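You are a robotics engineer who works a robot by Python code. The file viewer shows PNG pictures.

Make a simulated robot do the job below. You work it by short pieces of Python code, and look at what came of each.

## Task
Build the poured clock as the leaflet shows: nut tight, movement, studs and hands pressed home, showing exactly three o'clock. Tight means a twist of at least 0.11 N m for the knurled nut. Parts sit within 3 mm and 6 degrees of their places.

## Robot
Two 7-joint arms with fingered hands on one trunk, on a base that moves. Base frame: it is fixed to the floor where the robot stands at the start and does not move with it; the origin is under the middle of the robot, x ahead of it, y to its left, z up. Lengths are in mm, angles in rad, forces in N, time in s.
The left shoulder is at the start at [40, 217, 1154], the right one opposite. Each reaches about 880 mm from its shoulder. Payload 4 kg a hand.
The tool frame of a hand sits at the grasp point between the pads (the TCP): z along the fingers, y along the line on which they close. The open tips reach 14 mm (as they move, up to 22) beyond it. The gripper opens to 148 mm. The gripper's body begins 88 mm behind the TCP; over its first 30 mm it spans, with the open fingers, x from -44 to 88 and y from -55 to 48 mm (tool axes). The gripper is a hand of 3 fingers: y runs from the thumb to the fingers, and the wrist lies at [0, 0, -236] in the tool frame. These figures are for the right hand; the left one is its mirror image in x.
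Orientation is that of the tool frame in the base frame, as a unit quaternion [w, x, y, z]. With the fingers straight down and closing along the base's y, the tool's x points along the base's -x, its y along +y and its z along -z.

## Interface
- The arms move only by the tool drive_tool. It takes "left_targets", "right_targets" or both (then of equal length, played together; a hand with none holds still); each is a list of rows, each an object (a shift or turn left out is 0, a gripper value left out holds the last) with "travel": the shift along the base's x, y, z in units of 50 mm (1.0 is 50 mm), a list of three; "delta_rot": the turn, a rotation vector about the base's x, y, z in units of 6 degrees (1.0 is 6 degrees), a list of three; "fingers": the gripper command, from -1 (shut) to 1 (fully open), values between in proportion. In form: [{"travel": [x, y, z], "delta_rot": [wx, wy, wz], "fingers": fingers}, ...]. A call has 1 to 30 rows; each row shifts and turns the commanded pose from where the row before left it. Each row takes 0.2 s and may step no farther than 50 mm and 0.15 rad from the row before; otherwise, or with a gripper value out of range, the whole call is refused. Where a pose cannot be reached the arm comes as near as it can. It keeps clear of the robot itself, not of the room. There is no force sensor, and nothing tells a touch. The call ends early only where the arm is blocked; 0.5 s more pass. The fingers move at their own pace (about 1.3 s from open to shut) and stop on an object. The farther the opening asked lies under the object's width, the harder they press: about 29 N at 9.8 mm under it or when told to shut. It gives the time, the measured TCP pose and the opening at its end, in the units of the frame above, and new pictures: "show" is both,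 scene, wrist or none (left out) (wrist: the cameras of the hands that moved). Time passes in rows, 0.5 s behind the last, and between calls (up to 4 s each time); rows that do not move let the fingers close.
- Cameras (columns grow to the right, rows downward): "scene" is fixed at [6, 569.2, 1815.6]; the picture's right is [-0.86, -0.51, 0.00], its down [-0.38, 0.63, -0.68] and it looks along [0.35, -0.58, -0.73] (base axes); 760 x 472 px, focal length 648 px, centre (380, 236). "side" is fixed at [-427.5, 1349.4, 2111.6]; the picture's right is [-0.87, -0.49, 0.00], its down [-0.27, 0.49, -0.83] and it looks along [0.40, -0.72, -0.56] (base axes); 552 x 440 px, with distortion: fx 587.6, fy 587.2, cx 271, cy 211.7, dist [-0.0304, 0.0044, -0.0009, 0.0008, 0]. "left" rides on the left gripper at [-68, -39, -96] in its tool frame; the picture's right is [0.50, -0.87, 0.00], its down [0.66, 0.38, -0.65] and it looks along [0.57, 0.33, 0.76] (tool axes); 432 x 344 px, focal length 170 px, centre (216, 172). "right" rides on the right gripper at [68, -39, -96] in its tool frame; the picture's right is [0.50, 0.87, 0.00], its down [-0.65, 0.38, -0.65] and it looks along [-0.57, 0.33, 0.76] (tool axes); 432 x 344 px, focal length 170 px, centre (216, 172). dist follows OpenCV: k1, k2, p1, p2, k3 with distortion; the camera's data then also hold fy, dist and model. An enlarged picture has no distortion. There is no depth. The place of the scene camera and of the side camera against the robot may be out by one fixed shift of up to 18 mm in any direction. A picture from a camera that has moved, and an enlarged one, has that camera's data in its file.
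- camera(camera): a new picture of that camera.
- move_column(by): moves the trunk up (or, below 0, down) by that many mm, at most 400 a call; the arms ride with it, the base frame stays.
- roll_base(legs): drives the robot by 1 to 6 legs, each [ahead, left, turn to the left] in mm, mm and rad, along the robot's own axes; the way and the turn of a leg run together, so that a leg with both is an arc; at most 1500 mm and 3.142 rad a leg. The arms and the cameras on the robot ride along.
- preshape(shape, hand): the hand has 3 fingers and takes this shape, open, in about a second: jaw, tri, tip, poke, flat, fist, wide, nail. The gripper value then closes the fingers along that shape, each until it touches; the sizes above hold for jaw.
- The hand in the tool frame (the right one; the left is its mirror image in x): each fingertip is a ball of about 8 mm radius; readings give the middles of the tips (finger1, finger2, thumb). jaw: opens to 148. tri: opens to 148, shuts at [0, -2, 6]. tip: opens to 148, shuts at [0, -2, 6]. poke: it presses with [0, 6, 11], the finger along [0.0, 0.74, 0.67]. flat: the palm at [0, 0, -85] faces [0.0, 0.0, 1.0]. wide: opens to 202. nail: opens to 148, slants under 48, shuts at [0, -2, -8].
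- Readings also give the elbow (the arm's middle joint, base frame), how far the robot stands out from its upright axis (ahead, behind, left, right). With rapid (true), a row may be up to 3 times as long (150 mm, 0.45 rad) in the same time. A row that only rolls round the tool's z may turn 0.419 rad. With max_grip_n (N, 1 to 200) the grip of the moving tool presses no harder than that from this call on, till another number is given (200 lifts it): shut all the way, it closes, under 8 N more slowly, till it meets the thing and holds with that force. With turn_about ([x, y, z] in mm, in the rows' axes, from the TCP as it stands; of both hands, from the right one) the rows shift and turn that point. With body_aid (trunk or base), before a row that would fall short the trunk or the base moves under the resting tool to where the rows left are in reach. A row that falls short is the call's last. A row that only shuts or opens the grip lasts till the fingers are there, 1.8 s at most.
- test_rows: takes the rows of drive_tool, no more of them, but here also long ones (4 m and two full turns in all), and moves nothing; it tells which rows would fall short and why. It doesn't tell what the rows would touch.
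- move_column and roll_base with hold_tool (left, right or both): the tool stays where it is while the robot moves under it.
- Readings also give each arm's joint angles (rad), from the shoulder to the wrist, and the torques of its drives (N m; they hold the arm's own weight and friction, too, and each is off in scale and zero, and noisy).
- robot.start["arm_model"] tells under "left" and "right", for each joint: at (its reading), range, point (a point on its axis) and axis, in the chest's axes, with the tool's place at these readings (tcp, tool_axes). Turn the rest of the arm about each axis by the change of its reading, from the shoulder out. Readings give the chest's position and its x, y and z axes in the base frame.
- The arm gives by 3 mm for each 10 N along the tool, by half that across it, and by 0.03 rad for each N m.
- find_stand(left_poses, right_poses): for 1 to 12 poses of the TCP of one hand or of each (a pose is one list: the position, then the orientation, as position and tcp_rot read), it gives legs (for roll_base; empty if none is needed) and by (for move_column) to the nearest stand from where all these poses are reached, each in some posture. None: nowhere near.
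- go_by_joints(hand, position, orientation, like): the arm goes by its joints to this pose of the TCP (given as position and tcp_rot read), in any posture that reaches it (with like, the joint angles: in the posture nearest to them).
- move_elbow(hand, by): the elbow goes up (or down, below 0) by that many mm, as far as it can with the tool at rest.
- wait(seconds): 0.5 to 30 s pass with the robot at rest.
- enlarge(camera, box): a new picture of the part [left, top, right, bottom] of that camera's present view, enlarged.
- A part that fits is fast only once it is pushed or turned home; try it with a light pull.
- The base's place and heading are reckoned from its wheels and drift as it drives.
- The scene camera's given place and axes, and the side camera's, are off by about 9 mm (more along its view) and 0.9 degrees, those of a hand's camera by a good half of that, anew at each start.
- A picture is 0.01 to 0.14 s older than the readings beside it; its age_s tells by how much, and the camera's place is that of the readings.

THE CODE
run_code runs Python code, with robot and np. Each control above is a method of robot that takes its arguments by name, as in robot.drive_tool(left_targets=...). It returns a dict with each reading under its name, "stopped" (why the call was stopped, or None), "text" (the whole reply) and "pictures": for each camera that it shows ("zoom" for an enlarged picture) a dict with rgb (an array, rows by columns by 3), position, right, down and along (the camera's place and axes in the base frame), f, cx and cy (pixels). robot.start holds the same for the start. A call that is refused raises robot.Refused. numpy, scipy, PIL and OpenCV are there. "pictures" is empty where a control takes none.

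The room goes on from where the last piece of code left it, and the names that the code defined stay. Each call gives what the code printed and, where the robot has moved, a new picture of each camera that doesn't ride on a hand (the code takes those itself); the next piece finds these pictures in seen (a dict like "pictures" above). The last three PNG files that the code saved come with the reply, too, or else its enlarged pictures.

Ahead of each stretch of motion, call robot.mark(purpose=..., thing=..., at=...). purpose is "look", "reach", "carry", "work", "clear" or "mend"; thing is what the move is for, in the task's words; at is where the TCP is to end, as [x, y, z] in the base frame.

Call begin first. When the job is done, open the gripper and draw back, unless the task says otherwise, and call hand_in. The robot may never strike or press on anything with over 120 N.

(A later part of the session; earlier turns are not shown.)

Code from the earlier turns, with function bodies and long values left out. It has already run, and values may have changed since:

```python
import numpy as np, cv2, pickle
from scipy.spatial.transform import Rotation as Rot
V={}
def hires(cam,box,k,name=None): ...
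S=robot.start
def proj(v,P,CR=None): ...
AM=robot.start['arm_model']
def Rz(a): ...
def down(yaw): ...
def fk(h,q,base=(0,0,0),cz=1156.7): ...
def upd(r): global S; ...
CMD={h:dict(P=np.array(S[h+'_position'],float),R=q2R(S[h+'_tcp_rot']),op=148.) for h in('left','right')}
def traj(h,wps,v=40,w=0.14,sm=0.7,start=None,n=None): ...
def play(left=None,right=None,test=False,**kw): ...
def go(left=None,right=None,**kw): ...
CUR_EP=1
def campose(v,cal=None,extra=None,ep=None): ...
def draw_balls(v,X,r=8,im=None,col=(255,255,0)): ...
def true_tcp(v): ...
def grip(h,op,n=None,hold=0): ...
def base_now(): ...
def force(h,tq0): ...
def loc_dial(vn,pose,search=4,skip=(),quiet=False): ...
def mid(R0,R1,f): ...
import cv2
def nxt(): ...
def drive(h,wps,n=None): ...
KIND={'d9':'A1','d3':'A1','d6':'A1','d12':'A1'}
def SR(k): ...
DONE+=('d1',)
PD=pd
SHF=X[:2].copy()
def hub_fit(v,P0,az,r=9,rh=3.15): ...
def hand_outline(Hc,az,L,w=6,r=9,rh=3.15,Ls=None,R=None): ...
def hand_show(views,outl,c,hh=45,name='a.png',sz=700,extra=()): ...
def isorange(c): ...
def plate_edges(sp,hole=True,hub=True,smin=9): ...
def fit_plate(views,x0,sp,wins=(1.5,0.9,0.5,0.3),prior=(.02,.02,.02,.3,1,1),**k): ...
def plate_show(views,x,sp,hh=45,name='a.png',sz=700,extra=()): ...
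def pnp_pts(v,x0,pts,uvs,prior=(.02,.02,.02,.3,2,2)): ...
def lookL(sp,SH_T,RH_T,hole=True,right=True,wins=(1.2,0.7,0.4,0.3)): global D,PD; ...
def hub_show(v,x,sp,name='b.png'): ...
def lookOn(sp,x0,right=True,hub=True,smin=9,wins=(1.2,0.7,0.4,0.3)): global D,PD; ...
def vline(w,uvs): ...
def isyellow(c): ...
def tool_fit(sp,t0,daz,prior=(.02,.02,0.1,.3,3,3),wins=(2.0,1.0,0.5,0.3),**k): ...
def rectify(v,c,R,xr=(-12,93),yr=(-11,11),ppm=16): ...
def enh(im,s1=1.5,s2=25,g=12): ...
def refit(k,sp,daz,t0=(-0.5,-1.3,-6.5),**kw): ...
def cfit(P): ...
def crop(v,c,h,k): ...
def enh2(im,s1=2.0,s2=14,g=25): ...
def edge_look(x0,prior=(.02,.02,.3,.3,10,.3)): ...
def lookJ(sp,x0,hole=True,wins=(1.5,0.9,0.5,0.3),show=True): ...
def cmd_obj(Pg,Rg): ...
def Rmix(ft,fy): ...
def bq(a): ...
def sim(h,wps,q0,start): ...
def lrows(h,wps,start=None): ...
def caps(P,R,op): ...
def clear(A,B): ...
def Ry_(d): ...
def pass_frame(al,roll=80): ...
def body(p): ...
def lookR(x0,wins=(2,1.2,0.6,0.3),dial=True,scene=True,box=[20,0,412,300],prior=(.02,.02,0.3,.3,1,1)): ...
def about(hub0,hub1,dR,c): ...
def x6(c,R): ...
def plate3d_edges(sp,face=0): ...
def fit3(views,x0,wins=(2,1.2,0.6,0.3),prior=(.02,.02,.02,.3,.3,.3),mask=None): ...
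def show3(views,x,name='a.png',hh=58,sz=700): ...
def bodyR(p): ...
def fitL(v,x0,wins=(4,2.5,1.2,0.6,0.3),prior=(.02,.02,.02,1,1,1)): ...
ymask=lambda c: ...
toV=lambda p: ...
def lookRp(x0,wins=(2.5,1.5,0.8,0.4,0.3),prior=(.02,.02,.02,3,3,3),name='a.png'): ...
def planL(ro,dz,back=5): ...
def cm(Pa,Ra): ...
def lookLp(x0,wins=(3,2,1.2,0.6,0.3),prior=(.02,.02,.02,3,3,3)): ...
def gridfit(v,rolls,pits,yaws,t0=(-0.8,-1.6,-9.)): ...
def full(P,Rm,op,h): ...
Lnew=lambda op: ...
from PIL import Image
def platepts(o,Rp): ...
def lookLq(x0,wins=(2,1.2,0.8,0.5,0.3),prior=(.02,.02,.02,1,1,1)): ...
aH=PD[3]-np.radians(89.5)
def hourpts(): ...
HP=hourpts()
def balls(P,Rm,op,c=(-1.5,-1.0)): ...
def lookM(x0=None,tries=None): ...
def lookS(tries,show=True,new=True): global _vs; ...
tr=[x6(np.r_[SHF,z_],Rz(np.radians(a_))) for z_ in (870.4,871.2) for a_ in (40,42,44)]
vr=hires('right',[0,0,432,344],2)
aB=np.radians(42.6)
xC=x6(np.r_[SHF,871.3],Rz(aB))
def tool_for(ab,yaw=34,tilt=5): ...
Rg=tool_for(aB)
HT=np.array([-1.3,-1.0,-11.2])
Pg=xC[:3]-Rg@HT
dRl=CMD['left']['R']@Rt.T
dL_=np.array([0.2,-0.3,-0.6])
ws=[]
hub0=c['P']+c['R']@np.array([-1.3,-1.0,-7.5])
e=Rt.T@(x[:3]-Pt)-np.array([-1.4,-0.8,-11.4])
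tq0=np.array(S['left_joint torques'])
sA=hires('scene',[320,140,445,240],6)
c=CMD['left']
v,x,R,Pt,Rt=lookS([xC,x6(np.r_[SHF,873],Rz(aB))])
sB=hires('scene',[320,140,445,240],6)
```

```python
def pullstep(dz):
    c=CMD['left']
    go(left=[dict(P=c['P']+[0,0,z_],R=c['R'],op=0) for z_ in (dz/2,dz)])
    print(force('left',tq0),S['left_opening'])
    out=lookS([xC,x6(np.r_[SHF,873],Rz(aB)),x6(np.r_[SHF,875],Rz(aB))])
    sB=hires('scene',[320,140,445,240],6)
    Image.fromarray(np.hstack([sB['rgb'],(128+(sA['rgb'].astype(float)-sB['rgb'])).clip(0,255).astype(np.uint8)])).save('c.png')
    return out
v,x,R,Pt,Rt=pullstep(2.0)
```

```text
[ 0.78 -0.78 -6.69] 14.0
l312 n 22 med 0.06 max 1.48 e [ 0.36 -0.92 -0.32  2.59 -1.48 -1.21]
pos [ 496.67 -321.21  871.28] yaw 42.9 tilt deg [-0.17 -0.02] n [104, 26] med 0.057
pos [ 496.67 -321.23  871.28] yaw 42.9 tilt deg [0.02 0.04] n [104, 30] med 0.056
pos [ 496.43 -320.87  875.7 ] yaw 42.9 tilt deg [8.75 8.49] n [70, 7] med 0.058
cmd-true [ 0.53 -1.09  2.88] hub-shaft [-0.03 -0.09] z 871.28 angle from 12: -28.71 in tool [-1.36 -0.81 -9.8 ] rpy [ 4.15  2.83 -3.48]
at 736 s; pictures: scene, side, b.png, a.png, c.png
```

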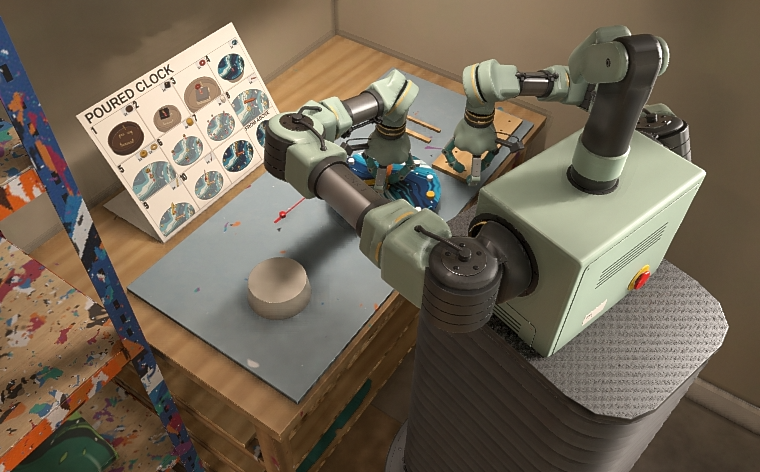

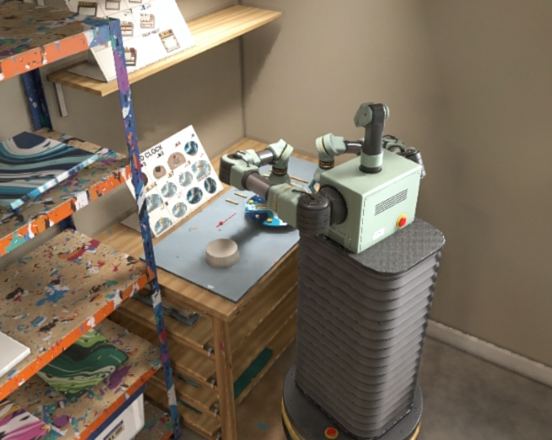

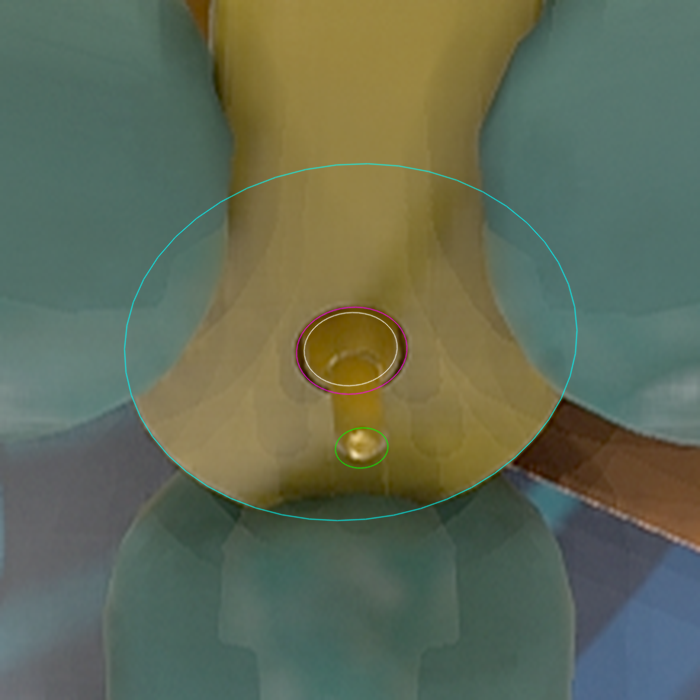

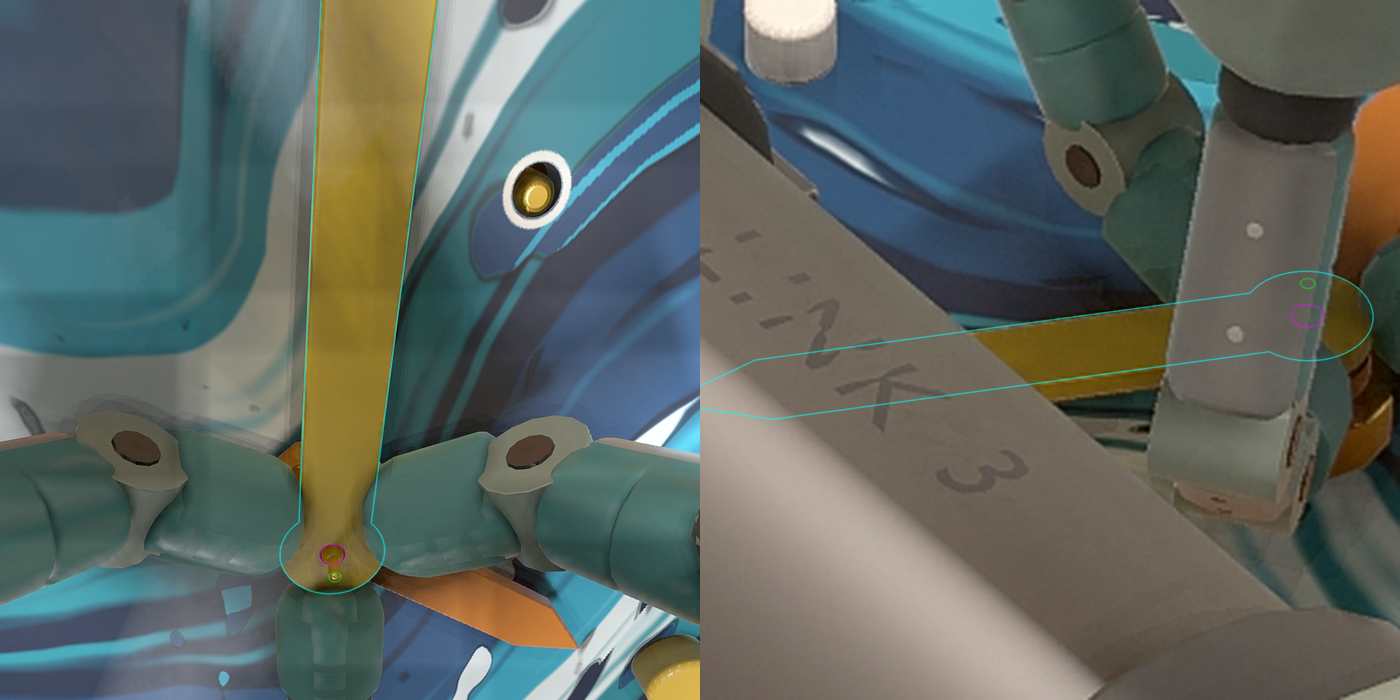

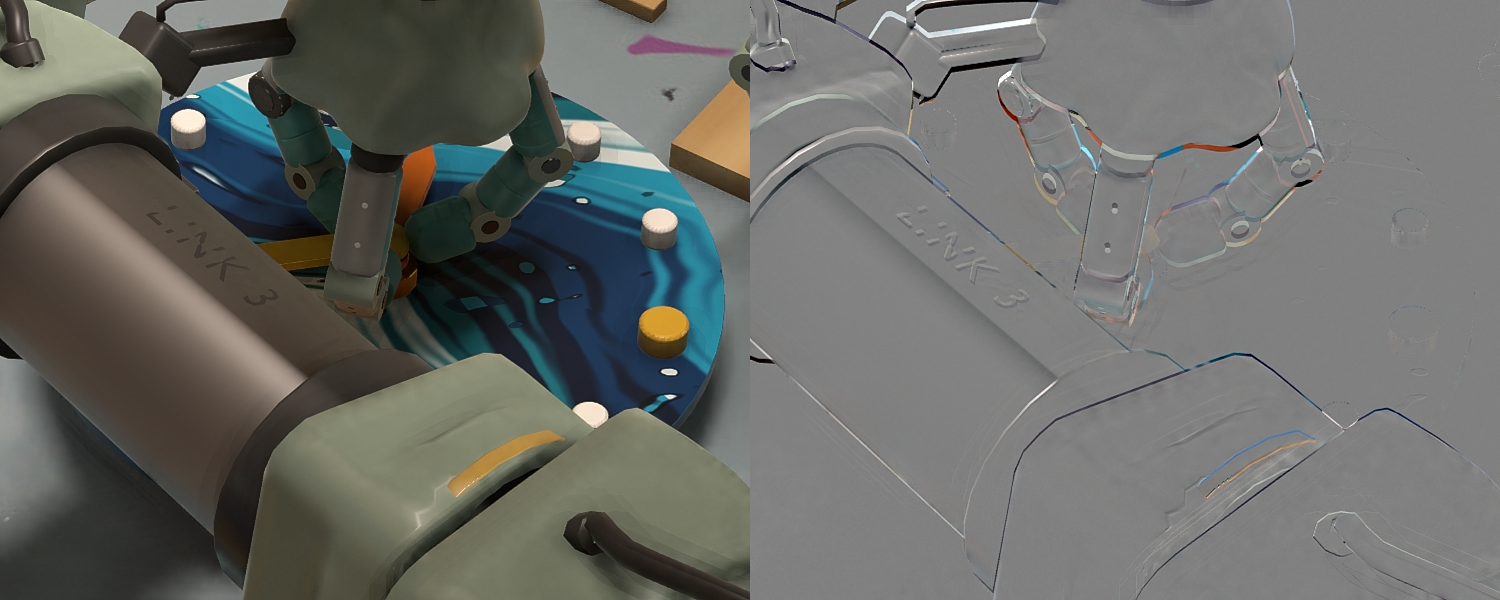

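```python
print(S['right_joint angles'],np.array(AM['right']['range']).round(2).tolist(),S['left_elbow'],S['right_elbow'])
def pokeR(phi,tilt):
    h=np.array([np.cos(np.radians(phi)),np.sin(np.radians(phi)),0]); up=np.array([0,0,1.]); t=np.radians(tilt)
    z=-h*np.sin(t)-up*np.cos(t); y=h*np.cos(t)-up*np.sin(t); return np.c_[np.cross(y,z),y,z]
def pokefull(P,Rm):
    ch=[((0,0,5.6),8),((0,-18,-10),10.5),((0,-37,-35),11),((0,-37,-88),11)]; X=[];r=[]
    for (a,r0),(b,r1) in zip(ch[:-1],ch[1:]):
        for t_ in np.arange(0,1,0.1): X.append(np.array(a)+(np.array(b)-a)*t_); r.append(r0+(r1-r0)*t_)
    X+=[[0,0,-115],[0,0,-160],[0,0,-200],[68,-39,-96],[50,-29,-125],[56,37,-60],[-56,37,-60]]; r+=[55,52,52,24,15,12,12]
    return P+np.array(X,float)@Rm.T,np.array(r,float)
LH=full(Pt,Rt,26,'left')
qL=S['left_joint angles']; _,_,ptsL,_=fk('left',qL,base_now(),S['chest position'][2]); print(ptsL.round())
for az,d,phi,tilt in ((172,42,195,48),(175,45,205,48),(180,48,215,48),(168,36,185,50),(175,45,190,45)):
    Rm=pokeR(phi,tilt); K=np.r_[SHF+d*np.array([np.cos(np.radians(az)),np.sin(np.radians(az))]),850.5]; P=K-Rm@[0,6,11]
    c=CMD['right']; w=[dict(P=c['P']*0.6+0.4*P+[-25,0,45],R=mid(c['R'],Rm,0.7),v=30,w=0.2),dict(P=P-Rm[:,2]*25+[0,0,15],R=Rm,v=20),dict(P=P,v=8)]
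    t,out,worst,zmin=sim('right',w,S['right_joint angles'],c)
    print(az,d,phi,tilt,len(t),'margin %.2f'%worst,out[-1][0].round(2),'clear',round(clear(pokefull(P,Rm),LH)),min(round(clear(pokefull(p['P'],p['R']),LH)) for p in t),'elbow',out[-1][1][3].round(),'wrist',out[-1][1][5].round(),'err %.3f'%out[-1][2])
    print('   ',robot.test_rows(right_targets=lrows('right',[t[i] for i in np.linspace(1,len(t)-1,10).round().astype(int)]))['text'][:300])
```

```text
[1.096, 0.775, -1.136, 2.185, 2.182, -2.321, 0.724] [[-1.15, 2.97], [-0.4, 2.57], [-2.57, 2.57], [0.03, 2.51], [-2.86, 2.86], [-2.86, 2.86], [-3.0, 3.0]] [502.9, -31.4, 1153.4] [162.6, -631.7, 1037.9]
[[ 133.   10. 1155.]
 [ 157.   76. 1155.]
 [ 263.   49. 1156.]
 [ 504.  -43. 1153.]
 [ 514. -135. 1136.]
 [ 473. -315. 1100.]
 [ 478. -317. 1046.]]
172 42 195 48 20 margin -0.13 [ 0.25  0.13 -0.38  2.37  1.05 -2.08 -2.42] clear 5 -2 elbow [ 103. -405.  810.] wrist [ 282. -362. 1020.] err 0.000
    right hand would fall short: row 4, 5, 6, 7, 8 (row 4: joint 4 at its end (1 is at the shoulder); short by 14.0 mm and 0.332 rad; another posture of the arm reaches the last pose; with body_aid the robot looks for a place from which the rows are in reach)
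right fingertips at the last pose, as now be
175 45 205 48 21 margin -0.13 [ 0.24  0.07 -0.22  2.33  1.28 -2.16 -2.63] clear 7 0 elbow [ 107. -389.  808.] wrist [ 289. -393. 1020.] err 0.000
    right hand would fall short: row 4, 5, 6, 7 (row 4: joint 4 at its end (1 is at the shoulder); short by 12.0 mm and 0.314 rad; another posture of the arm reaches the last pose; with body_aid the robot looks for a place from which the rows are in reach)
right fingertips at the last pose, as now bent 
180 48 215 48 22 margin -0.11 [ 0.27  0.08 -0.12  2.26  1.51 -2.24 -2.75] clear 8 2 elbow [ 116. -398.  813.] wrist [ 302. -424. 1020.] err 0.000
    right hand would fall short: row 4, 5, 6, 7 (row 4: joint 4 at its end (1 is at the shoulder); short by 16.0 mm and 0.471 rad; another posture of the arm reaches the last pose; with body_aid the robot looks for a place from which the rows are in reach)
right fingertips at the last pose, as now bent 
168 36 185 50 20 margin -0.12 [ 0.38  0.32 -0.73  2.38  0.81 -1.96 -2.  ] clear 3 -4 elbow [ 116. -474.  837.] wrist [ 277. -330. 1014.] err 0.000
    right hand would fall short: row 4, 5, 6, 7, 8 (row 4: joint 4 at its end (1 is at the shoulder); short by 13.0 mm and 0.279 rad; another posture of the arm reaches the last pose; with body_aid the robot looks for a place from which the rows are in reach)
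right fingertips at the last pose, as now be
175 45 190 45 20 margin -0.17 [ 0.21 -0.06 -0.29  2.38  1.02 -2.3  -2.41] clear 4 -3 elbow [ 116. -339.  806.] wrist [ 284. -347. 1029.] err 0.000
    right hand would fall short: row 4, 5, 6, 7 (row 4: joint 4 at its end (1 is at the shoulder); short by 10.0 mm and 0.244 rad; another posture of the arm reaches the last pose; with body_aid the robot looks for a place from which the rows are in reach)
right fingertips at the last pose, as now bent
at 736 s; pictures: scene, side
```

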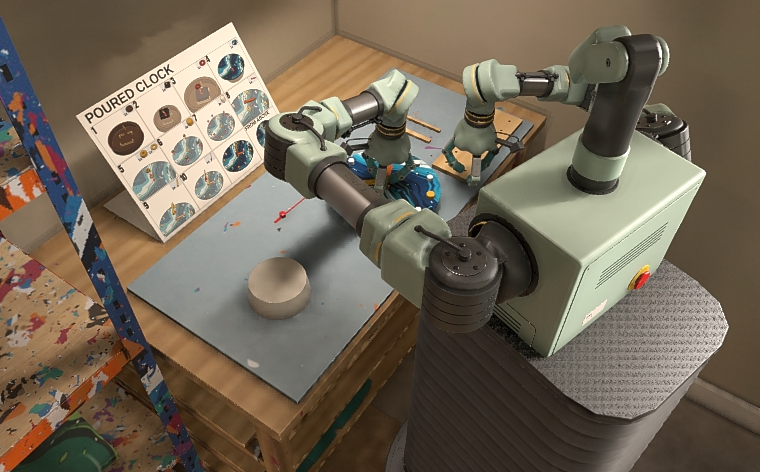

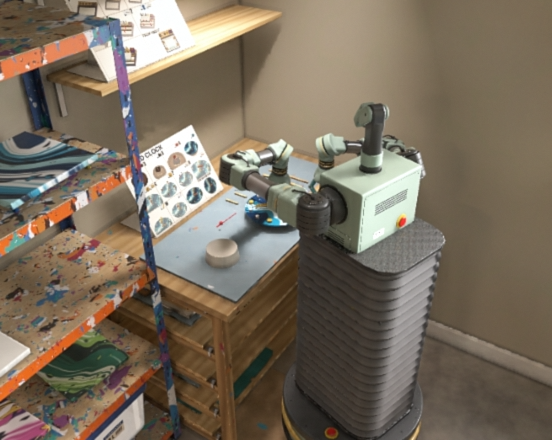

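```python
print(base_now(),S['chest position'])
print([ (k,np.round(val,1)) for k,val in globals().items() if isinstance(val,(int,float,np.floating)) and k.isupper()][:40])
sd=hires('side',[225,180,305,240],6); s2=hires('scene',[320,170,450,250],6)
im=s2['rgb'].copy()
for rr,zz,col in ((120,850.5,(255,0,0)),(100,814,(0,255,0)),(110,814,(255,255,0)),(90,814,(0,255,255))):
    t=np.linspace(0,2*np.pi,200); uv=proj(s2,np.c_[PD[0]+rr*np.cos(t),PD[1]+rr*np.sin(t),np.full(200,zz)]); cv2.polylines(im,[uv.astype(np.int32)],True,col,1,cv2.LINE_AA)
Image.fromarray(im).save('a.png')
old=[k for k in V if k.startswith('sv')]; print(old[-5:])
s3=V[old[-1]]; im=(255*(s3['rgb']/255.)**0.6).astype(np.uint8)
for rr,zz,col in ((120,850.5,(255,0,0)),(100,814,(0,255,0)),(110,814,(255,255,0)),(90,814,(0,255,255))):
    t=np.linspace(0,2*np.pi,200); uv=proj(s3,np.c_[PD[0]+rr*np.cos(t),PD[1]+rr*np.sin(t),np.full(200,zz)]); cv2.polylines(im,[uv.astype(np.int32)],True,col,1,cv2.LINE_AA)
Image.fromarray(im).save('b.png')
```

```text
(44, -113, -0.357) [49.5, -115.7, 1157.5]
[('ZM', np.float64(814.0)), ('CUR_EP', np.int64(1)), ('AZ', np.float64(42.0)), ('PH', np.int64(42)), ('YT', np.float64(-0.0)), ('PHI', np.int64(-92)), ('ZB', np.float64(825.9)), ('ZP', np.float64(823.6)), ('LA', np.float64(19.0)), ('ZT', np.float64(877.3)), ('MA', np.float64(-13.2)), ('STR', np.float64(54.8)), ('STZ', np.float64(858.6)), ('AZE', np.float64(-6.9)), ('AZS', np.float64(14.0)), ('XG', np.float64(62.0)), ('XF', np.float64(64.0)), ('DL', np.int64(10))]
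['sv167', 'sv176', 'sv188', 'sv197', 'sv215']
at 736 s; pictures: a.png, b.png
```

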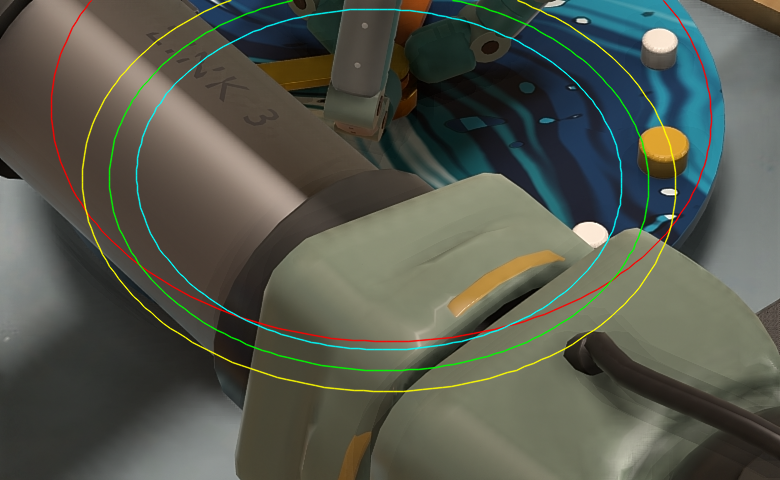

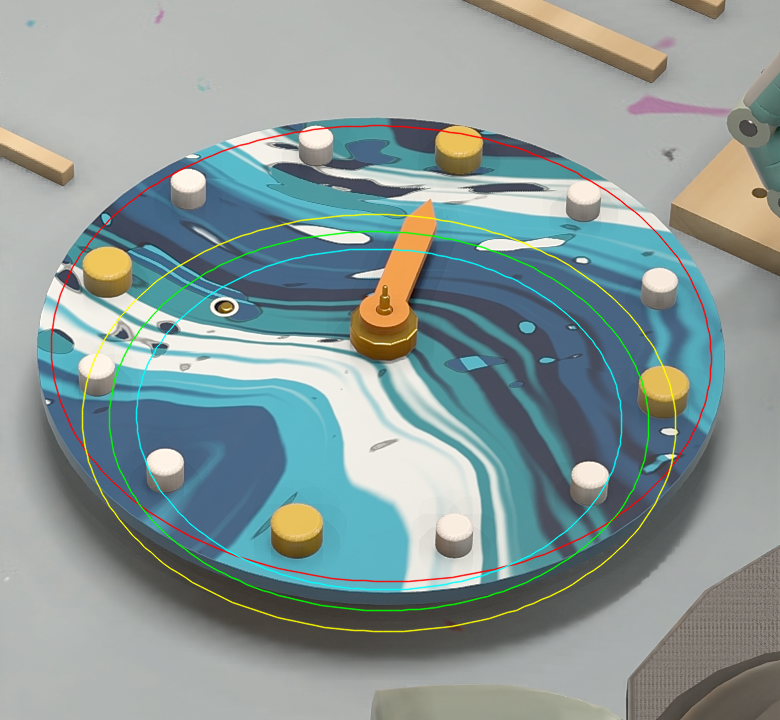

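```python
p=robot.start['pictures']['scene']; im=cv2.resize(p['rgb'][60:360,120:580],None,fx=3,fy=3,interpolation=cv2.INTER_CUBIC); Image.fromarray(im).save('a.png')
print([k for k in V][:60])
```

```text
['r0', 'sc0a', 'sc0b', 'sd0', 'l0', 'r0b', 'sd0b', 'sc0c', 'tmp', 'tmp2', 'l1', 'sc1', 'r1', 'r2', 'l2', 'sc2', 'r3', 'r4g', 'r5', 'sc5', 'r5f', 'r6', 'sc6', 'r7', 'sc7', 'r8', 'sc8', 'sc9', 'sc10', 'r10', 'r11', 'sc11', 'sc12', 'sc13', 'r14', 'sc14', 'l15', 'l16', 's16', 'l17', 'l18', 'l19', 'l20', 'sc20', 'l21', 'sc21', 'l22', 'sc22', 'l23', 'sc23', 'l24', 'r24', 'l25', 'r25', 'sc26', 'r26', 'l26', 'sc27', 'r27', 'sc28']
at 736 s; pictures: a.png
```

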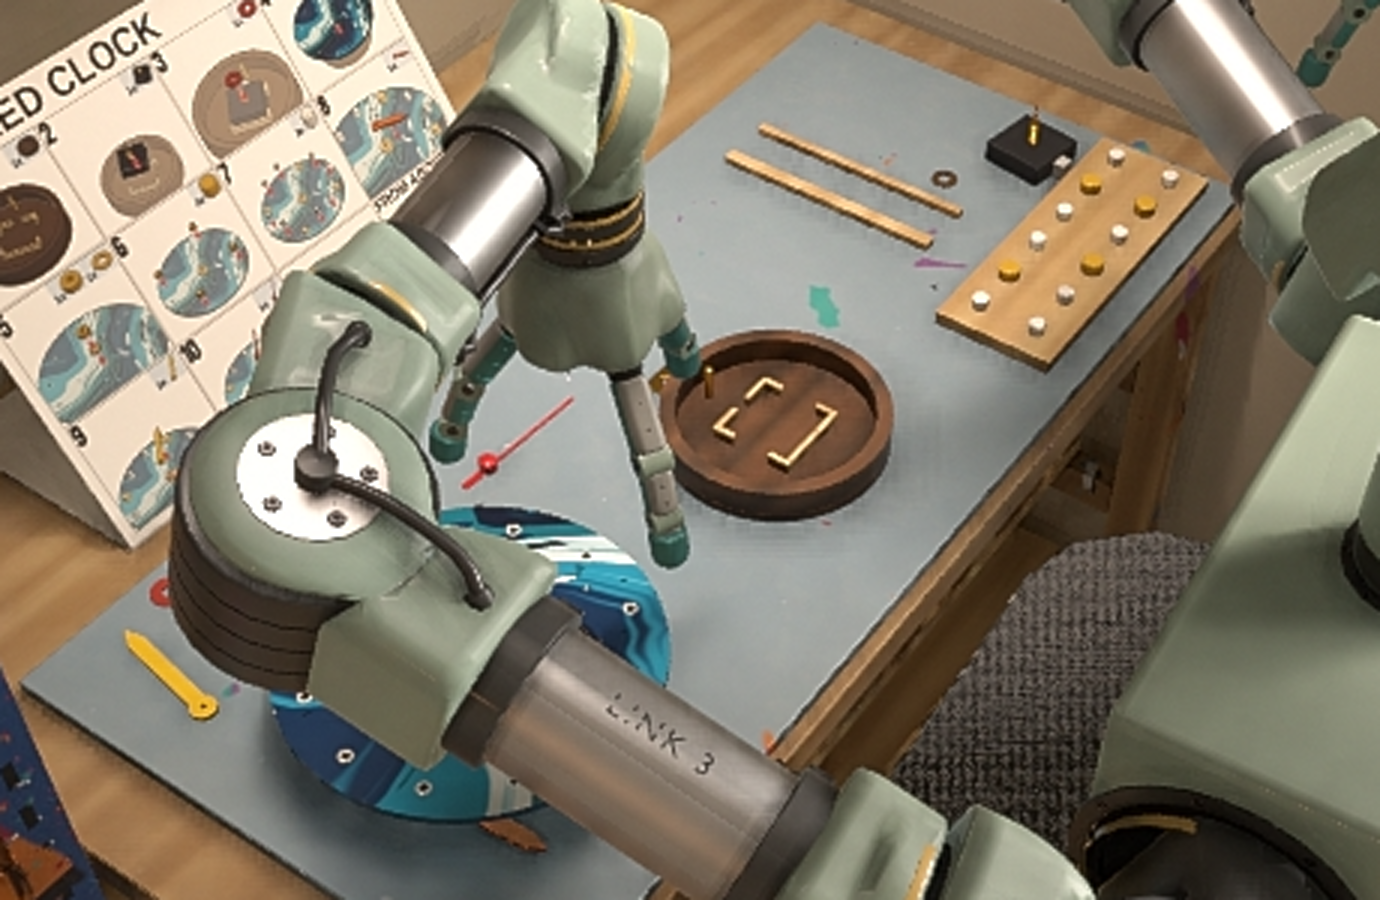

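```python
LH=full(Pt-[0,0,2.5],Rt,15,'left')
def hourfull():
    X=[]
    for xx in np.arange(0,63.6,1.5):
        w=6 if xx<50 else 6*(63.6-xx)/13.6
        for yy in (-w,0,w):
            for zz in (0,-4): X.append([xx,yy,zz])
    X=np.array(X)@Rz(aH).T+np.r_[SHF,865.4]; return X,np.zeros(len(X))
HF=hourfull()
ST=(np.array([[PD[0]+105*np.cos(PD[3]+k*np.pi/6),PD[1]+105*np.sin(PD[3]+k*np.pi/6),853] for k in range(12)]),np.full(12,11.5))
def slerp_path(R0,phi,tilt,cw,n=6):
    # tilt and roll separately; the roll goes the chosen way round
    R1=pokeR(phi,tilt); R1v=pokeR(phi,0); a=np.degrees(np.arctan2(*(R1v@R0.T)[[1,0],0]))%360; a=a-360 if cw else a
    ax=Rot.from_matrix(R1@R1v.T).as_rotvec()
    return lambda u,w: Rot.from_rotvec(ax*w).as_matrix()@Rz(np.radians(a*u))@R0,a
for az,d,phi,tilt in ((260,45,265,55),(260,45,250,55),(260,46,280,55),(309,45,290,55),(260,47,240,55)):
    Rm=pokeR(phi,tilt); K=np.r_[SHF+d*np.array([np.cos(np.radians(az)),np.sin(np.radians(az))]),850.5]; P=K+[0,0,8]-Rm@[0,0.1,5.6]
    A=pokefull(P,Rm); print(az,d,phi,tilt,'left',round(clear(A,LH),1),'hour',round(clear(A,HF),1),'studs',round(clear(A,ST),1),'zmin rest',(A[0][30:,2]-A[1][30:]).min().round(1))
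    for cw in (True,False):
        f,a=slerp_path(CMD['right']['R'],phi,tilt,cw); c=CMD['right']; h=np.array([np.cos(np.radians(phi)),np.sin(np.radians(phi)),0])
        Pm=P+h*70+[0,0,45]
        w=[dict(P=c['P']+(Pm-c['P'])*u+[0,0,40*np.sin(np.pi*u)],R=f(u,u),v=30,w=0.25) for u in (0.25,0.5,0.75,1)]+[dict(P=P+[0,0,20],v=15),dict(P=P,v=8)]
        t,out,worst,zmin=sim('right',w,S['right_joint angles'],c)
        print('   roll',round(a),len(t),'margin %.2f'%worst,out[-1][0].round(2),'elbow',out[-1][1][3].round(),robot.test_rows(right_targets=lrows('right',[t[i] for i in np.linspace(1,len(t)-1,14).round().astype(int)]))['text'][:130].replace('\n',' '))
```

```text
260 45 265 55 left 6.2 hour 4.3 studs 6.7 zmin rest 853.9
   roll -157 21 margin 0.14 [ 1.1   0.65 -1.26  1.34  2.58 -1.45  2.15] elbow [ 198. -614. 1026.] every row is in reach right fingertips at the last pose, as now bent (base frame): [[504.0, -384.0, 859.0], [469.0, -381.0, 860.0]
   roll 203 24 margin -0.60 [ 0.7   0.13 -0.02  1.34  3.11 -3.47 -2.57] elbow [ 229. -465.  898.] right hand would fall short: row 9, 10, 11, 12, 13, 14 (row 9: joint 6, 7 at its end (1 is at the shoulder); short by 5.0 mm and 0
260 45 250 55 left 5.7 hour 4.5 studs 5.1 zmin rest 853.9
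   roll -172 22 margin 0.37 [ 0.96  0.75 -1.11  1.59  2.27 -1.19  2.39] elbow [ 153. -629. 1003.] every row is in reach right fingertips at the last pose, as now bent (base frame): [[499.0, -388.0, 859.0], [466.0, -375.0, 859.0]
   roll 188 23 margin -0.48 [ 0.58  0.    0.2   1.59  2.79 -3.34 -2.54] elbow [ 214. -416.  867.] every row is in reach right fingertips at the last pose, as now bent (base frame): [[499.0, -388.0, 859.0], [465.0, -375.0, 860.0]
260 46 280 55 left 7.2 hour 4.6 studs 13.8 zmin rest 853.9
   roll -142 20 margin -0.16 [ 1.24  0.51 -1.44  1.05  2.85 -1.76  1.98] elbow [ 250. -583. 1052.] every row is in reach right fingertips at the last pose, as now bent (base frame): [[509.0, -380.0, 859.0], [473.0, -386.0, 860.0]
   roll 218 25 margin -0.72 [ 0.87  0.23 -0.34  1.05  3.43 -3.58 -2.69] elbow [ 255. -500.  947.] right hand would fall short: row 9, 10, 11, 12, 13, 14 (row 9: joint 5, 6, 7 at its end (1 is at the shoulder); short by 10.0 mm a
309 45 290 55 left 7.1 hour 3.8 studs 12.9 zmin rest 853.9
   roll -132 20 margin -1.43 [ 1.46  0.05 -2.77  0.36  4.26 -2.19  1.62] elbow [ 341. -462. 1090.] right hand would fall short: row 8, 9, 10 (row 8: joint 6 at its end (1 is at the shoulder); short by 27.0 mm and 0.297 rad; anoth
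   roll 228 26 margin -2.29 [ 1.38  0.13 -2.01  0.36  5.14 -4.09 -2.91] elbow [ 333. -474. 1076.] right hand would fall short: row 8, 9, 10, 11, 12, 13, 14 (row 8: joint 6, 7 at its end (1 is at the shoulder); short by 4.0 mm an
260 47 240 55 left 6.5 hour 5.4 studs 1.9 zmin rest 853.9
   roll -182 23 margin 0.36 [ 0.86  0.79 -1.02  1.74  2.02 -1.05  2.61] elbow [ 127. -633.  988.] every row is in reach right fingertips at the last pose, as now bent (base frame): [[495.0, -391.0, 859.0], [464.0, -373.0, 860.0]
   roll 178 23 margin -0.40 [ 0.52 -0.09  0.31  1.74  2.57 -3.27 -2.56] elbow [ 209. -380.  855.] every row is in reach right fingertips at the last pose, as now bent (base frame): [[495.0, -391.0, 859.0], [464.0, -373.0, 860.0]
at 736 s; pictures: scene, side
```

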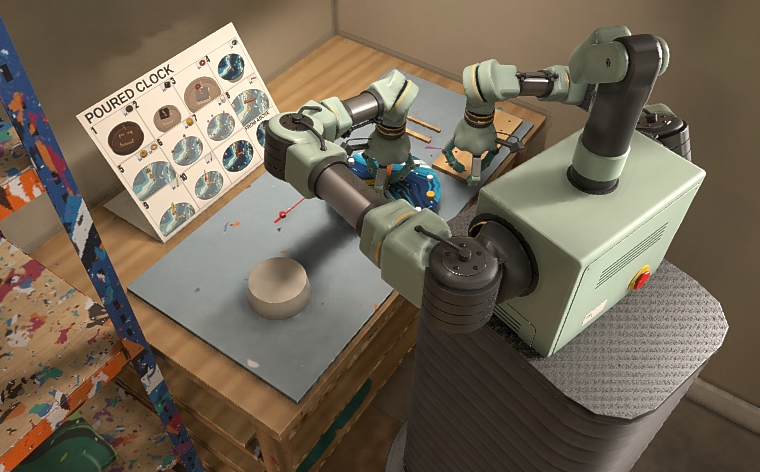

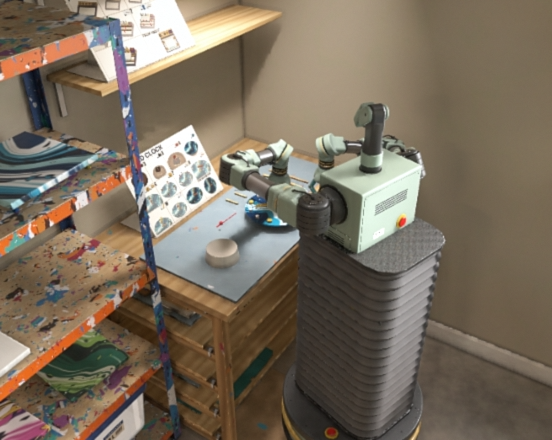

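```python
robot.mark(purpose='mend',thing='dial',at=[489,-365,856])
r=upd(robot.preshape(shape='poke',hand='right')); print(S['right_fingertips'],S['right_opening'],S['right_shape'])
s=hires('scene',[440,100,540,200],6); vr=hires('right',[0,0,432,344],2,'r%d'%nxt()); vr['ep']=CUR_EP; vr['e']=np.zeros(6); PtR,RtR=true_tcp(vr)
Image.fromarray(s['rgb']).save('a.png'); Image.fromarray(vr['rgb']).save('b.png')
sd=hires('side',[300,125,360,185],6); Image.fromarray(cv2.resize(sd['rgb'],None,fx=2,fy=2)).save('c.png')
```

```text
[[15.8, 8.7, -31.2], [-15.5, 8.3, -31.0], [0.3, 1.9, 5.5]] 0.3 poke
at 737 s; pictures: scene, side, a.png, b.png, c.png
```

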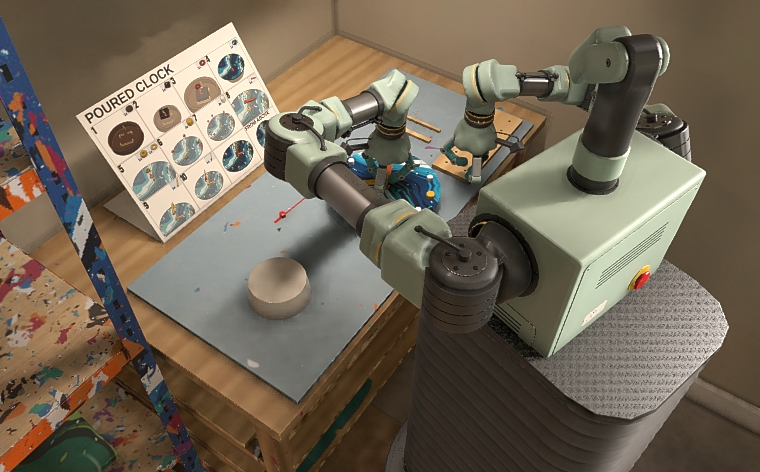

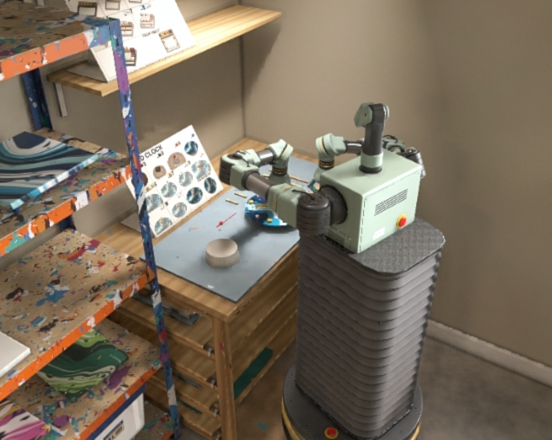

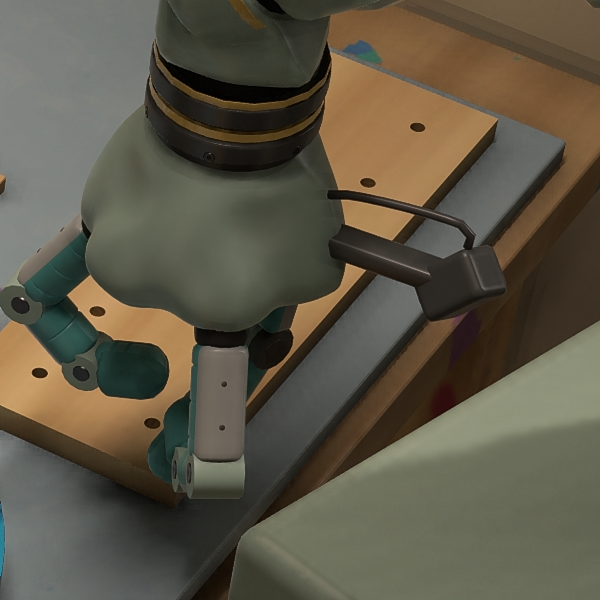

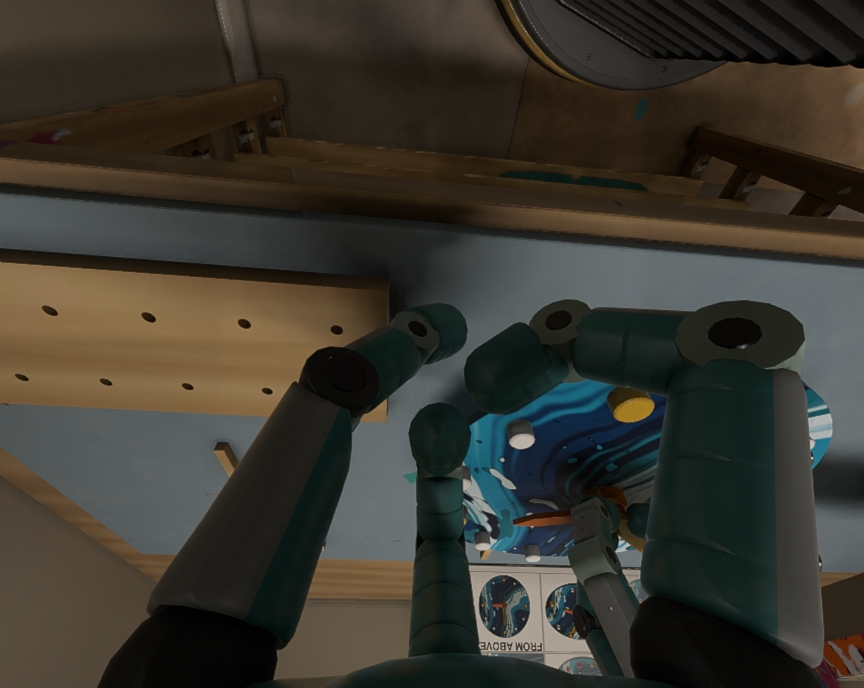

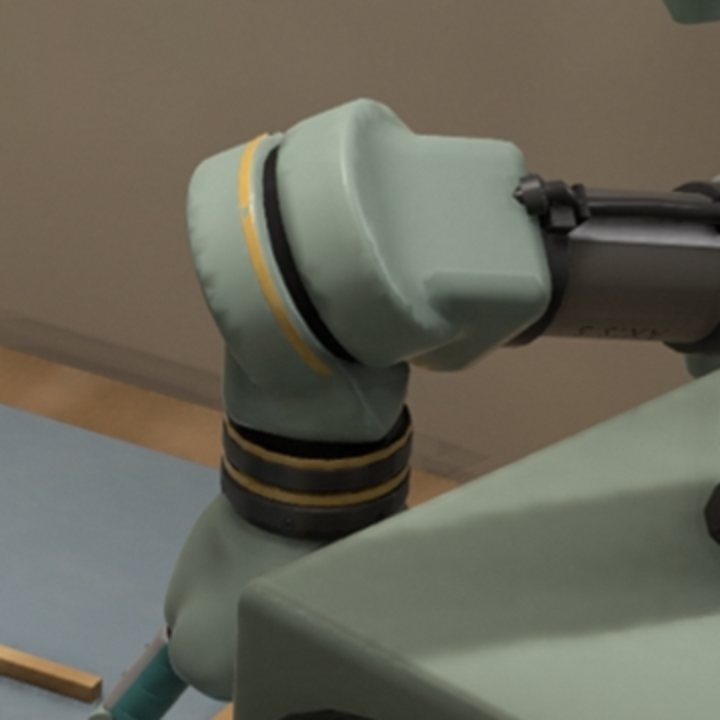

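```python
C_,Rc=campose(vr)
def inplane(uv,az,off):
    d=Rc@np.array([(uv[0]-vr['cx'])/vr['f'],(uv[1]-vr['cy'])/vr['f'],1]); d=RtR.T@d; o=RtR.T@(C_-PtR)
    e=np.array([np.cos(np.radians(az)),np.sin(np.radians(az)),0]); n=np.array([-e[1],e[0],0]); n*=np.sign(n@o)
    p=o+d*(off-n@o)/(n@d); return round(p@e,1),round(p[2],1)
for off in (10,12):
    print(off,'f1',inplane((558,321),30,off),inplane((735,333),30,off),'thumb',inplane((417,328),270,off),inplane((338,374),270,off))
print('tips',inplane((505,377),30,0),inplane((441,331),270,0))
```

```text
10 f1 (np.float64(38.7), np.float64(-28.7)) (np.float64(64.4), np.float64(-49.6)) thumb (np.float64(14.2), np.float64(-15.4)) (np.float64(33.0), np.float64(-43.6))
12 f1 (np.float64(38.6), np.float64(-30.9)) (np.float64(63.5), np.float64(-51.2)) thumb (np.float64(15.2), np.float64(-18.2)) (np.float64(33.3), np.float64(-45.5))
tips (np.float64(20.1), np.float64(-30.5)) (np.float64(-0.6), np.float64(3.3))
at 737 s; pictures: none, as the robot has not moved
```

```python
def pokefull(P,Rm):
    X=[];r=[]
    for az,ch in ((270,[(-1.5,4,8),(14.5,-16,10.5),(33,-44,11),(37,-88,11)]),(30,[(19,-31,8),(39,-28.5,10.5),(64,-49,11),(37,-88,11)]),(150,[(19,-31,8),(39,-28.5,10.5),(64,-49,11),(37,-88,11)])):
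        e=np.array([np.cos(np.radians(az)),np.sin(np.radians(az)),0])
        for (a,b,r0),(c,d,r1) in zip(ch[:-1],ch[1:]):
            for t_ in np.arange(0,1,0.1): X.append(e*(a+(c-a)*t_)+np.array([0,0,b+(d-b)*t_])); r.append(r0+(r1-r0)*t_)
    X+=[[0,0,-115],[0,0,-160],[0,0,-200],[68,-39,-96],[50,-29,-125]]; r+=[55,52,52,24,15]
    return P+np.array(X,float)@Rm.T,np.array(r,float)
res=[]
for az in (254,257,260,263):
  for d in (44,47,50):
    for phi in (250,258,266):
      for tilt in (38,42,46):
        Rm=pokeR(phi,tilt); K=np.r_[SHF+d*np.array([np.cos(np.radians(az)),np.sin(np.radians(az))]),858.5]; P=K-Rm@[0,1.5,4]; A=pokefull(P,Rm)
        res.append((az,d,phi,tilt,clear(A,LH),clear(A,HF),clear(A,ST),(A[0][30:,2]-A[1][30:]).min()-850.5))
res=np.array(res)
for d in (44,47,50):
    r_=res[res[:,1]==d]; print(r_[np.argsort(-r_[:,4:].min(1))[:4]].round(1))
```

```text
[[260.   44.  266.   38.    3.3   3.7   4.6  12. ]
 [260.   44.  250.   38.    2.7   3.6   2.9  12. ]
 [257.   44.  250.   38.    2.4   5.7   3.3  12. ]
 [257.   44.  258.   38.    2.4   5.7   2.5  12. ]]
[[260.   47.  266.   38.    5.8   4.9   3.3  12. ]
 [257.   47.  266.   38.    3.7   7.1   3.2  12. ]
 [257.   47.  250.   38.    3.8   7.1   3.   12. ]
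 [260.   47.  250.   38.    5.2   4.9   2.9  12. ]]
[[260.   50.  250.   38.    7.6   6.1   3.   12. ]
 [257.   50.  250.   38.    5.4   8.5   3.   12. ]
 [254.   50.  258.   38.    3.1  10.8   2.5  12. ]
 [254.   50.  266.   38.    3.1  10.8   2.3  12. ]]
at 737 s; pictures: none, as the robot has not moved
```

```python
print(SR(KIND[list(DONE)[0]]),{KIND[h] for h in DONE},[SR(k) for k in {KIND[h] for h in DONE}])
def studclear(A):
    m=1e9
    for k in range(12):
        c=PD[:2]+105*np.array([np.cos(PD[3]+k*np.pi/6),np.sin(PD[3]+k*np.pi/6)]); r_=9 if k%3==0 else 7
        dr=np.maximum(np.linalg.norm(A[0][:,:2]-c,axis=1)-r_,0); dz=np.maximum(A[0][:,2]-861,0); m=min(m,(np.hypot(dr,dz)-A[1]).min())
    return m
res=[]
for az in (258,260,262):
  for d in (46,48,50):
    for phi in (250,255,260,265):
      for tilt in (32,35,38):
        Rm=pokeR(phi,tilt); K=np.r_[SHF+d*np.array([np.cos(np.radians(az)),np.sin(np.radians(az))]),858.5]; P=K-Rm@[0,1.5,4]; A=pokefull(P,Rm)
        res.append((az,d,phi,tilt,clear(A,LH),clear(A,HF),studclear(A),(A[0][30:,2]-A[1][30:]).min()-850.5,clear((A[0][-5:],A[1][-5:]),LH)))
res=np.array(res)
for d in (46,48,50):
    r_=res[res[:,1]==d]; print(r_[np.argsort(-r_[:,4:].min(1))[:5]].round(1))
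```

```text
(9.0, 9.7) {'A0', 'A1'} [(6.5, 9.7), (9.0, 9.7)]
[[260.   46.  265.   38.    5.    4.5   4.   12.    9.7]
 [258.   46.  250.   38.    4.    5.9   4.3  12.    7.8]
 [258.   46.  265.   38.    4.    5.9   4.1  12.    9.4]
 [260.   46.  250.   38.    4.4   4.5   3.8  12.    7.8]
 [258.   46.  255.   38.    4.    5.9   3.6  12.    8.6]]
[[258.   48.  250.   38.    5.    6.8   4.2  12.    9.8]
 [260.   48.  250.   38.    6.    5.3   3.6  12.    9.8]
 [258.   48.  265.   38.    5.    6.8   3.6  12.   11.4]
 [260.   48.  265.   38.    6.4   5.3   3.5  12.   11.6]
 [258.   48.  255.   38.    5.    6.8   3.4  12.   10.5]]
[[260.   50.  265.   35.    4.5   6.    4.9  13.8   8. ]
 [262.   50.  265.   35.    4.8   4.4   4.8  13.8   8.3]
 [260.   50.  260.   35.    4.4   6.    4.5  13.8   7.6]
 [258.   50.  265.   35.    4.3   7.6   5.1  13.8   7.8]
 [260.   50.  255.   35.    4.2   5.9   4.6  13.8   7. ]]
at 737 s; pictures: none, as the robot has not moved
```

```python
res=[]
for az in (257,259,261):
  for d in (46,48,50):
    for phi in (270,274,278,282,286):
      for tilt in (36,39,42):
        Rm=pokeR(phi,tilt); K=np.r_[SHF+d*np.array([np.cos(np.radians(az)),np.sin(np.radians(az))]),858.5]; P=K-Rm@[0,1.5,4]; A=pokefull(P,Rm)
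        res.append((az,d,phi,tilt,clear(A,LH),clear(A,HF),studclear((A[0]-[0,0,2],A[1])),(A[0][30:,2]-A[1][30:]).min()-850.5,clear((A[0][-5:],A[1][-5:]),LH)))
res=np.array(res)
for d in (46,48,50):
    r_=res[res[:,1]==d]; print(r_[np.argsort(-r_[:,4:].min(1))[:4]].round(1))
az,d,phi,tilt=259,48,278,38
Rm=pokeR(phi,tilt); K=np.r_[SHF+d*np.array([np.cos(np.radians(az)),np.sin(np.radians(az))]),858.5]; PK=K-Rm@[0,1.5,4]; RK=Rm
f,a=slerp_path(CMD['right']['R'],phi,tilt,True); c=CMD['right']; h=np.array([np.cos(np.radians(262)),np.sin(np.radians(262)),0])
Pm=PK+h*62+[0,0,42]
wK=[dict(P=c['P']+(Pm-c['P'])*u+np.array([0,-35,35])*np.sin(np.pi*u),R=f(u,u**1.5),v=30,w=0.14) for u in (0.2,0.4,0.6,0.8,1)]+[dict(P=PK+h*16+[0,0,17],v=14)]
t,out,worst,zmin=sim('right',wK,S['right_joint angles'],c)
LHo=full(Pt,Rt,26,'left')
print(len(t),worst,out[-1][0].round(2))
for nm,fn in (('left',lambda A:clear(A,LHo)),('hour',lambda A:clear(A,HF)),('studs',studclear),('z',lambda A:(A[0][:,2]-A[1]).min())): print(nm,[round(fn(pokefull(p['P'],p['R']))) for p in t])
print(play(right=t,test=True))
```

```text
[[259.   46.  274.   39.    4.9   5.3   5.2  11.4  11.6]
 [259.   46.  278.   39.    4.9   5.2   4.4  11.4  11.4]
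 [261.   46.  274.   39.    6.3   3.8   5.5  11.4  11.9]
 [257.   46.  278.   42.    4.6   6.5   3.6   9.6  16.4]]
[[257.   48.  278.   39.    4.6   7.6   4.5  11.4  12.8]
 [261.   48.  274.   36.    4.3   4.5   6.3  13.2   8.3]
 [261.   48.  270.   36.    4.3   4.5   4.4  13.2   8.3]
 [261.   48.  278.   36.    4.3   4.5   4.6  13.2   8.2]]
[[261.   50.  274.   36.    6.    5.3   5.1  13.2  10.2]
 [259.   50.  274.   36.    5.7   6.9   5.   13.2   9.9]
 [257.   50.  274.   36.    4.6   8.5   5.   13.2   9.4]
 [257.   50.  278.   36.    4.5   8.5   5.3  13.2   9.2]]
25 0.2621442097949642 [ 1.31  0.58 -1.39  1.33  2.52 -1.69  2.26]
left [66, 71, 72, 73, 71, 61, 54, 49, 48, 48, 52, 45, 38, 34, 33, 36, 41, 49, 53, 46, 38, 29, 20, 14, 12]
hour [113, 118, 125, 134, 138, 133, 128, 125, 123, 120, 117, 115, 112, 108, 104, 96, 88, 79, 70, 61, 50, 38, 28, 20, 17]
studs [50, 58, 66, 67, 68, 70, 73, 75, 77, 76, 73, 70, 66, 61, 56, 51, 46, 40, 36, 32, 26, 22, 23, 21, 19]
z [855, 861, 869, 876, 883, 889, 894, 899, 903, 905, 907, 909, 909, 908, 907, 905, 902, 899, 896, 892, 887, 881, 874, 870, 868]
True
at 737 s; pictures: scene, side
```

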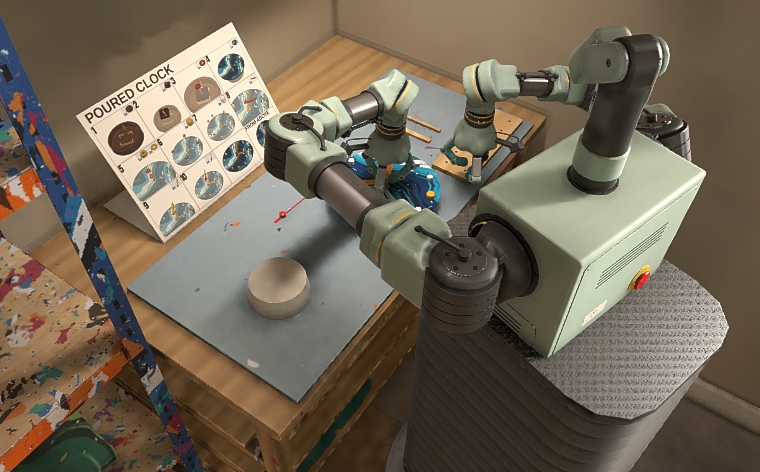

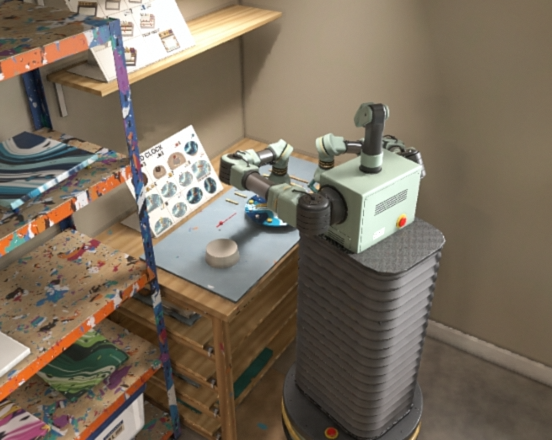

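```python
az,d,phi,tilt=259.5,48,275,38
RK=pokeR(phi,tilt); K=np.r_[SHF+d*np.array([np.cos(np.radians(az)),np.sin(np.radians(az))]),858.5]; PK=K-RK@[0,1.5,4]
CMD['right']['op']=148.
f,a=slerp_path(CMD['right']['R'],phi,tilt,True); c=CMD['right']
Pm=PK+h*62+[0,0,42]
wK=[dict(P=c['P']+(Pm-c['P'])*u+np.array([0,-35,35])*np.sin(np.pi*u),R=f(u,u**1.5),v=30,w=0.14) for u in (0.2,0.4,0.6,0.8,1)]+[dict(P=PK+h*16+[0,0,17],v=14)]
tR=traj('right',wK)
for a_ in tR: a_['op']=148.
c=CMD['left']; e=Rt.T@(x[:3]-Pt)-np.array([-1.36,-0.8,-12.7]); Pl=c['P']+Rt@e-[0,0,2.6]; print(Pl-c['P'])
tL=[dict(P=c['P']-[0,0,z_],R=c['R'],op=o) for z_,o in ((1.2,0),(2.4,24),(2.6,24),(2.6,24))]+[dict(P=c['P']-[0,0,2.6]+(Pl-c['P']+[0,0,2.6])*u,R=c['R'],op=24) for u in (0.5,1)]
robot.mark(purpose='mend',thing='minute hand',at=PK.tolist())
go(left=tL,right=tR)
print(S['right_fingertips'],S['right_joint angles'],S['left_opening'])
v,x,R,Pt,Rt=lookS([xC],show=False)
i=nxt(); vr=hires('right',[0,0,432,344],4,'r%d'%i); loc_dial('r%d'%i,PD,skip=DONE); PtR,RtR=true_tcp(vr); print('right cmd-true',CMD['right']['P']-PtR,np.degrees(Rot.from_matrix(CMD['right']['R']@RtR.T).as_rotvec()))
Image.fromarray(draw_balls(vr,[PtR+RtR@[0,1.5,4],K])).resize((1296,1032)).save('a.png')
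s=hires('scene',[320,90,460,230],5); Image.fromarray(s['rgb']).save('b.png')
```

```text
[ 0.25 -0.06 -5.49]
[[15.8, 10.1, -32.2], [-15.7, 10.0, -31.6], [0.5, -0.3, 5.7]] [1.309, 0.611, -1.382, 1.396, 2.477, -1.644, 2.321] 23.1
l314 n 20 med 0.14 max 0.76 e [-0.02 -0.51  0.51  1.79 -3.32  2.28]
pos [ 496.57 -321.27  871.28] yaw 43.0 tilt deg [-0.38 -0.15] n [120, 41] med 0.057
cmd-true [ 0.25 -0.95  0.34] hub-shaft [-0.13 -0.14] z 871.28 angle from 12: -28.81 in tool [ -1.38  -0.43 -12.79] rpy [ 3.78  3.05 -3.45]
r315 n 12 med 0.12 max 1.50 e [ 0.49  1.28 -0.47  1.77  7.43  1.99]
right cmd-true [-0.07 -3.48 -1.18] [-0.2  -0.63 -0.19]
at 743 s; pictures: scene, side, a.png, b.png
```

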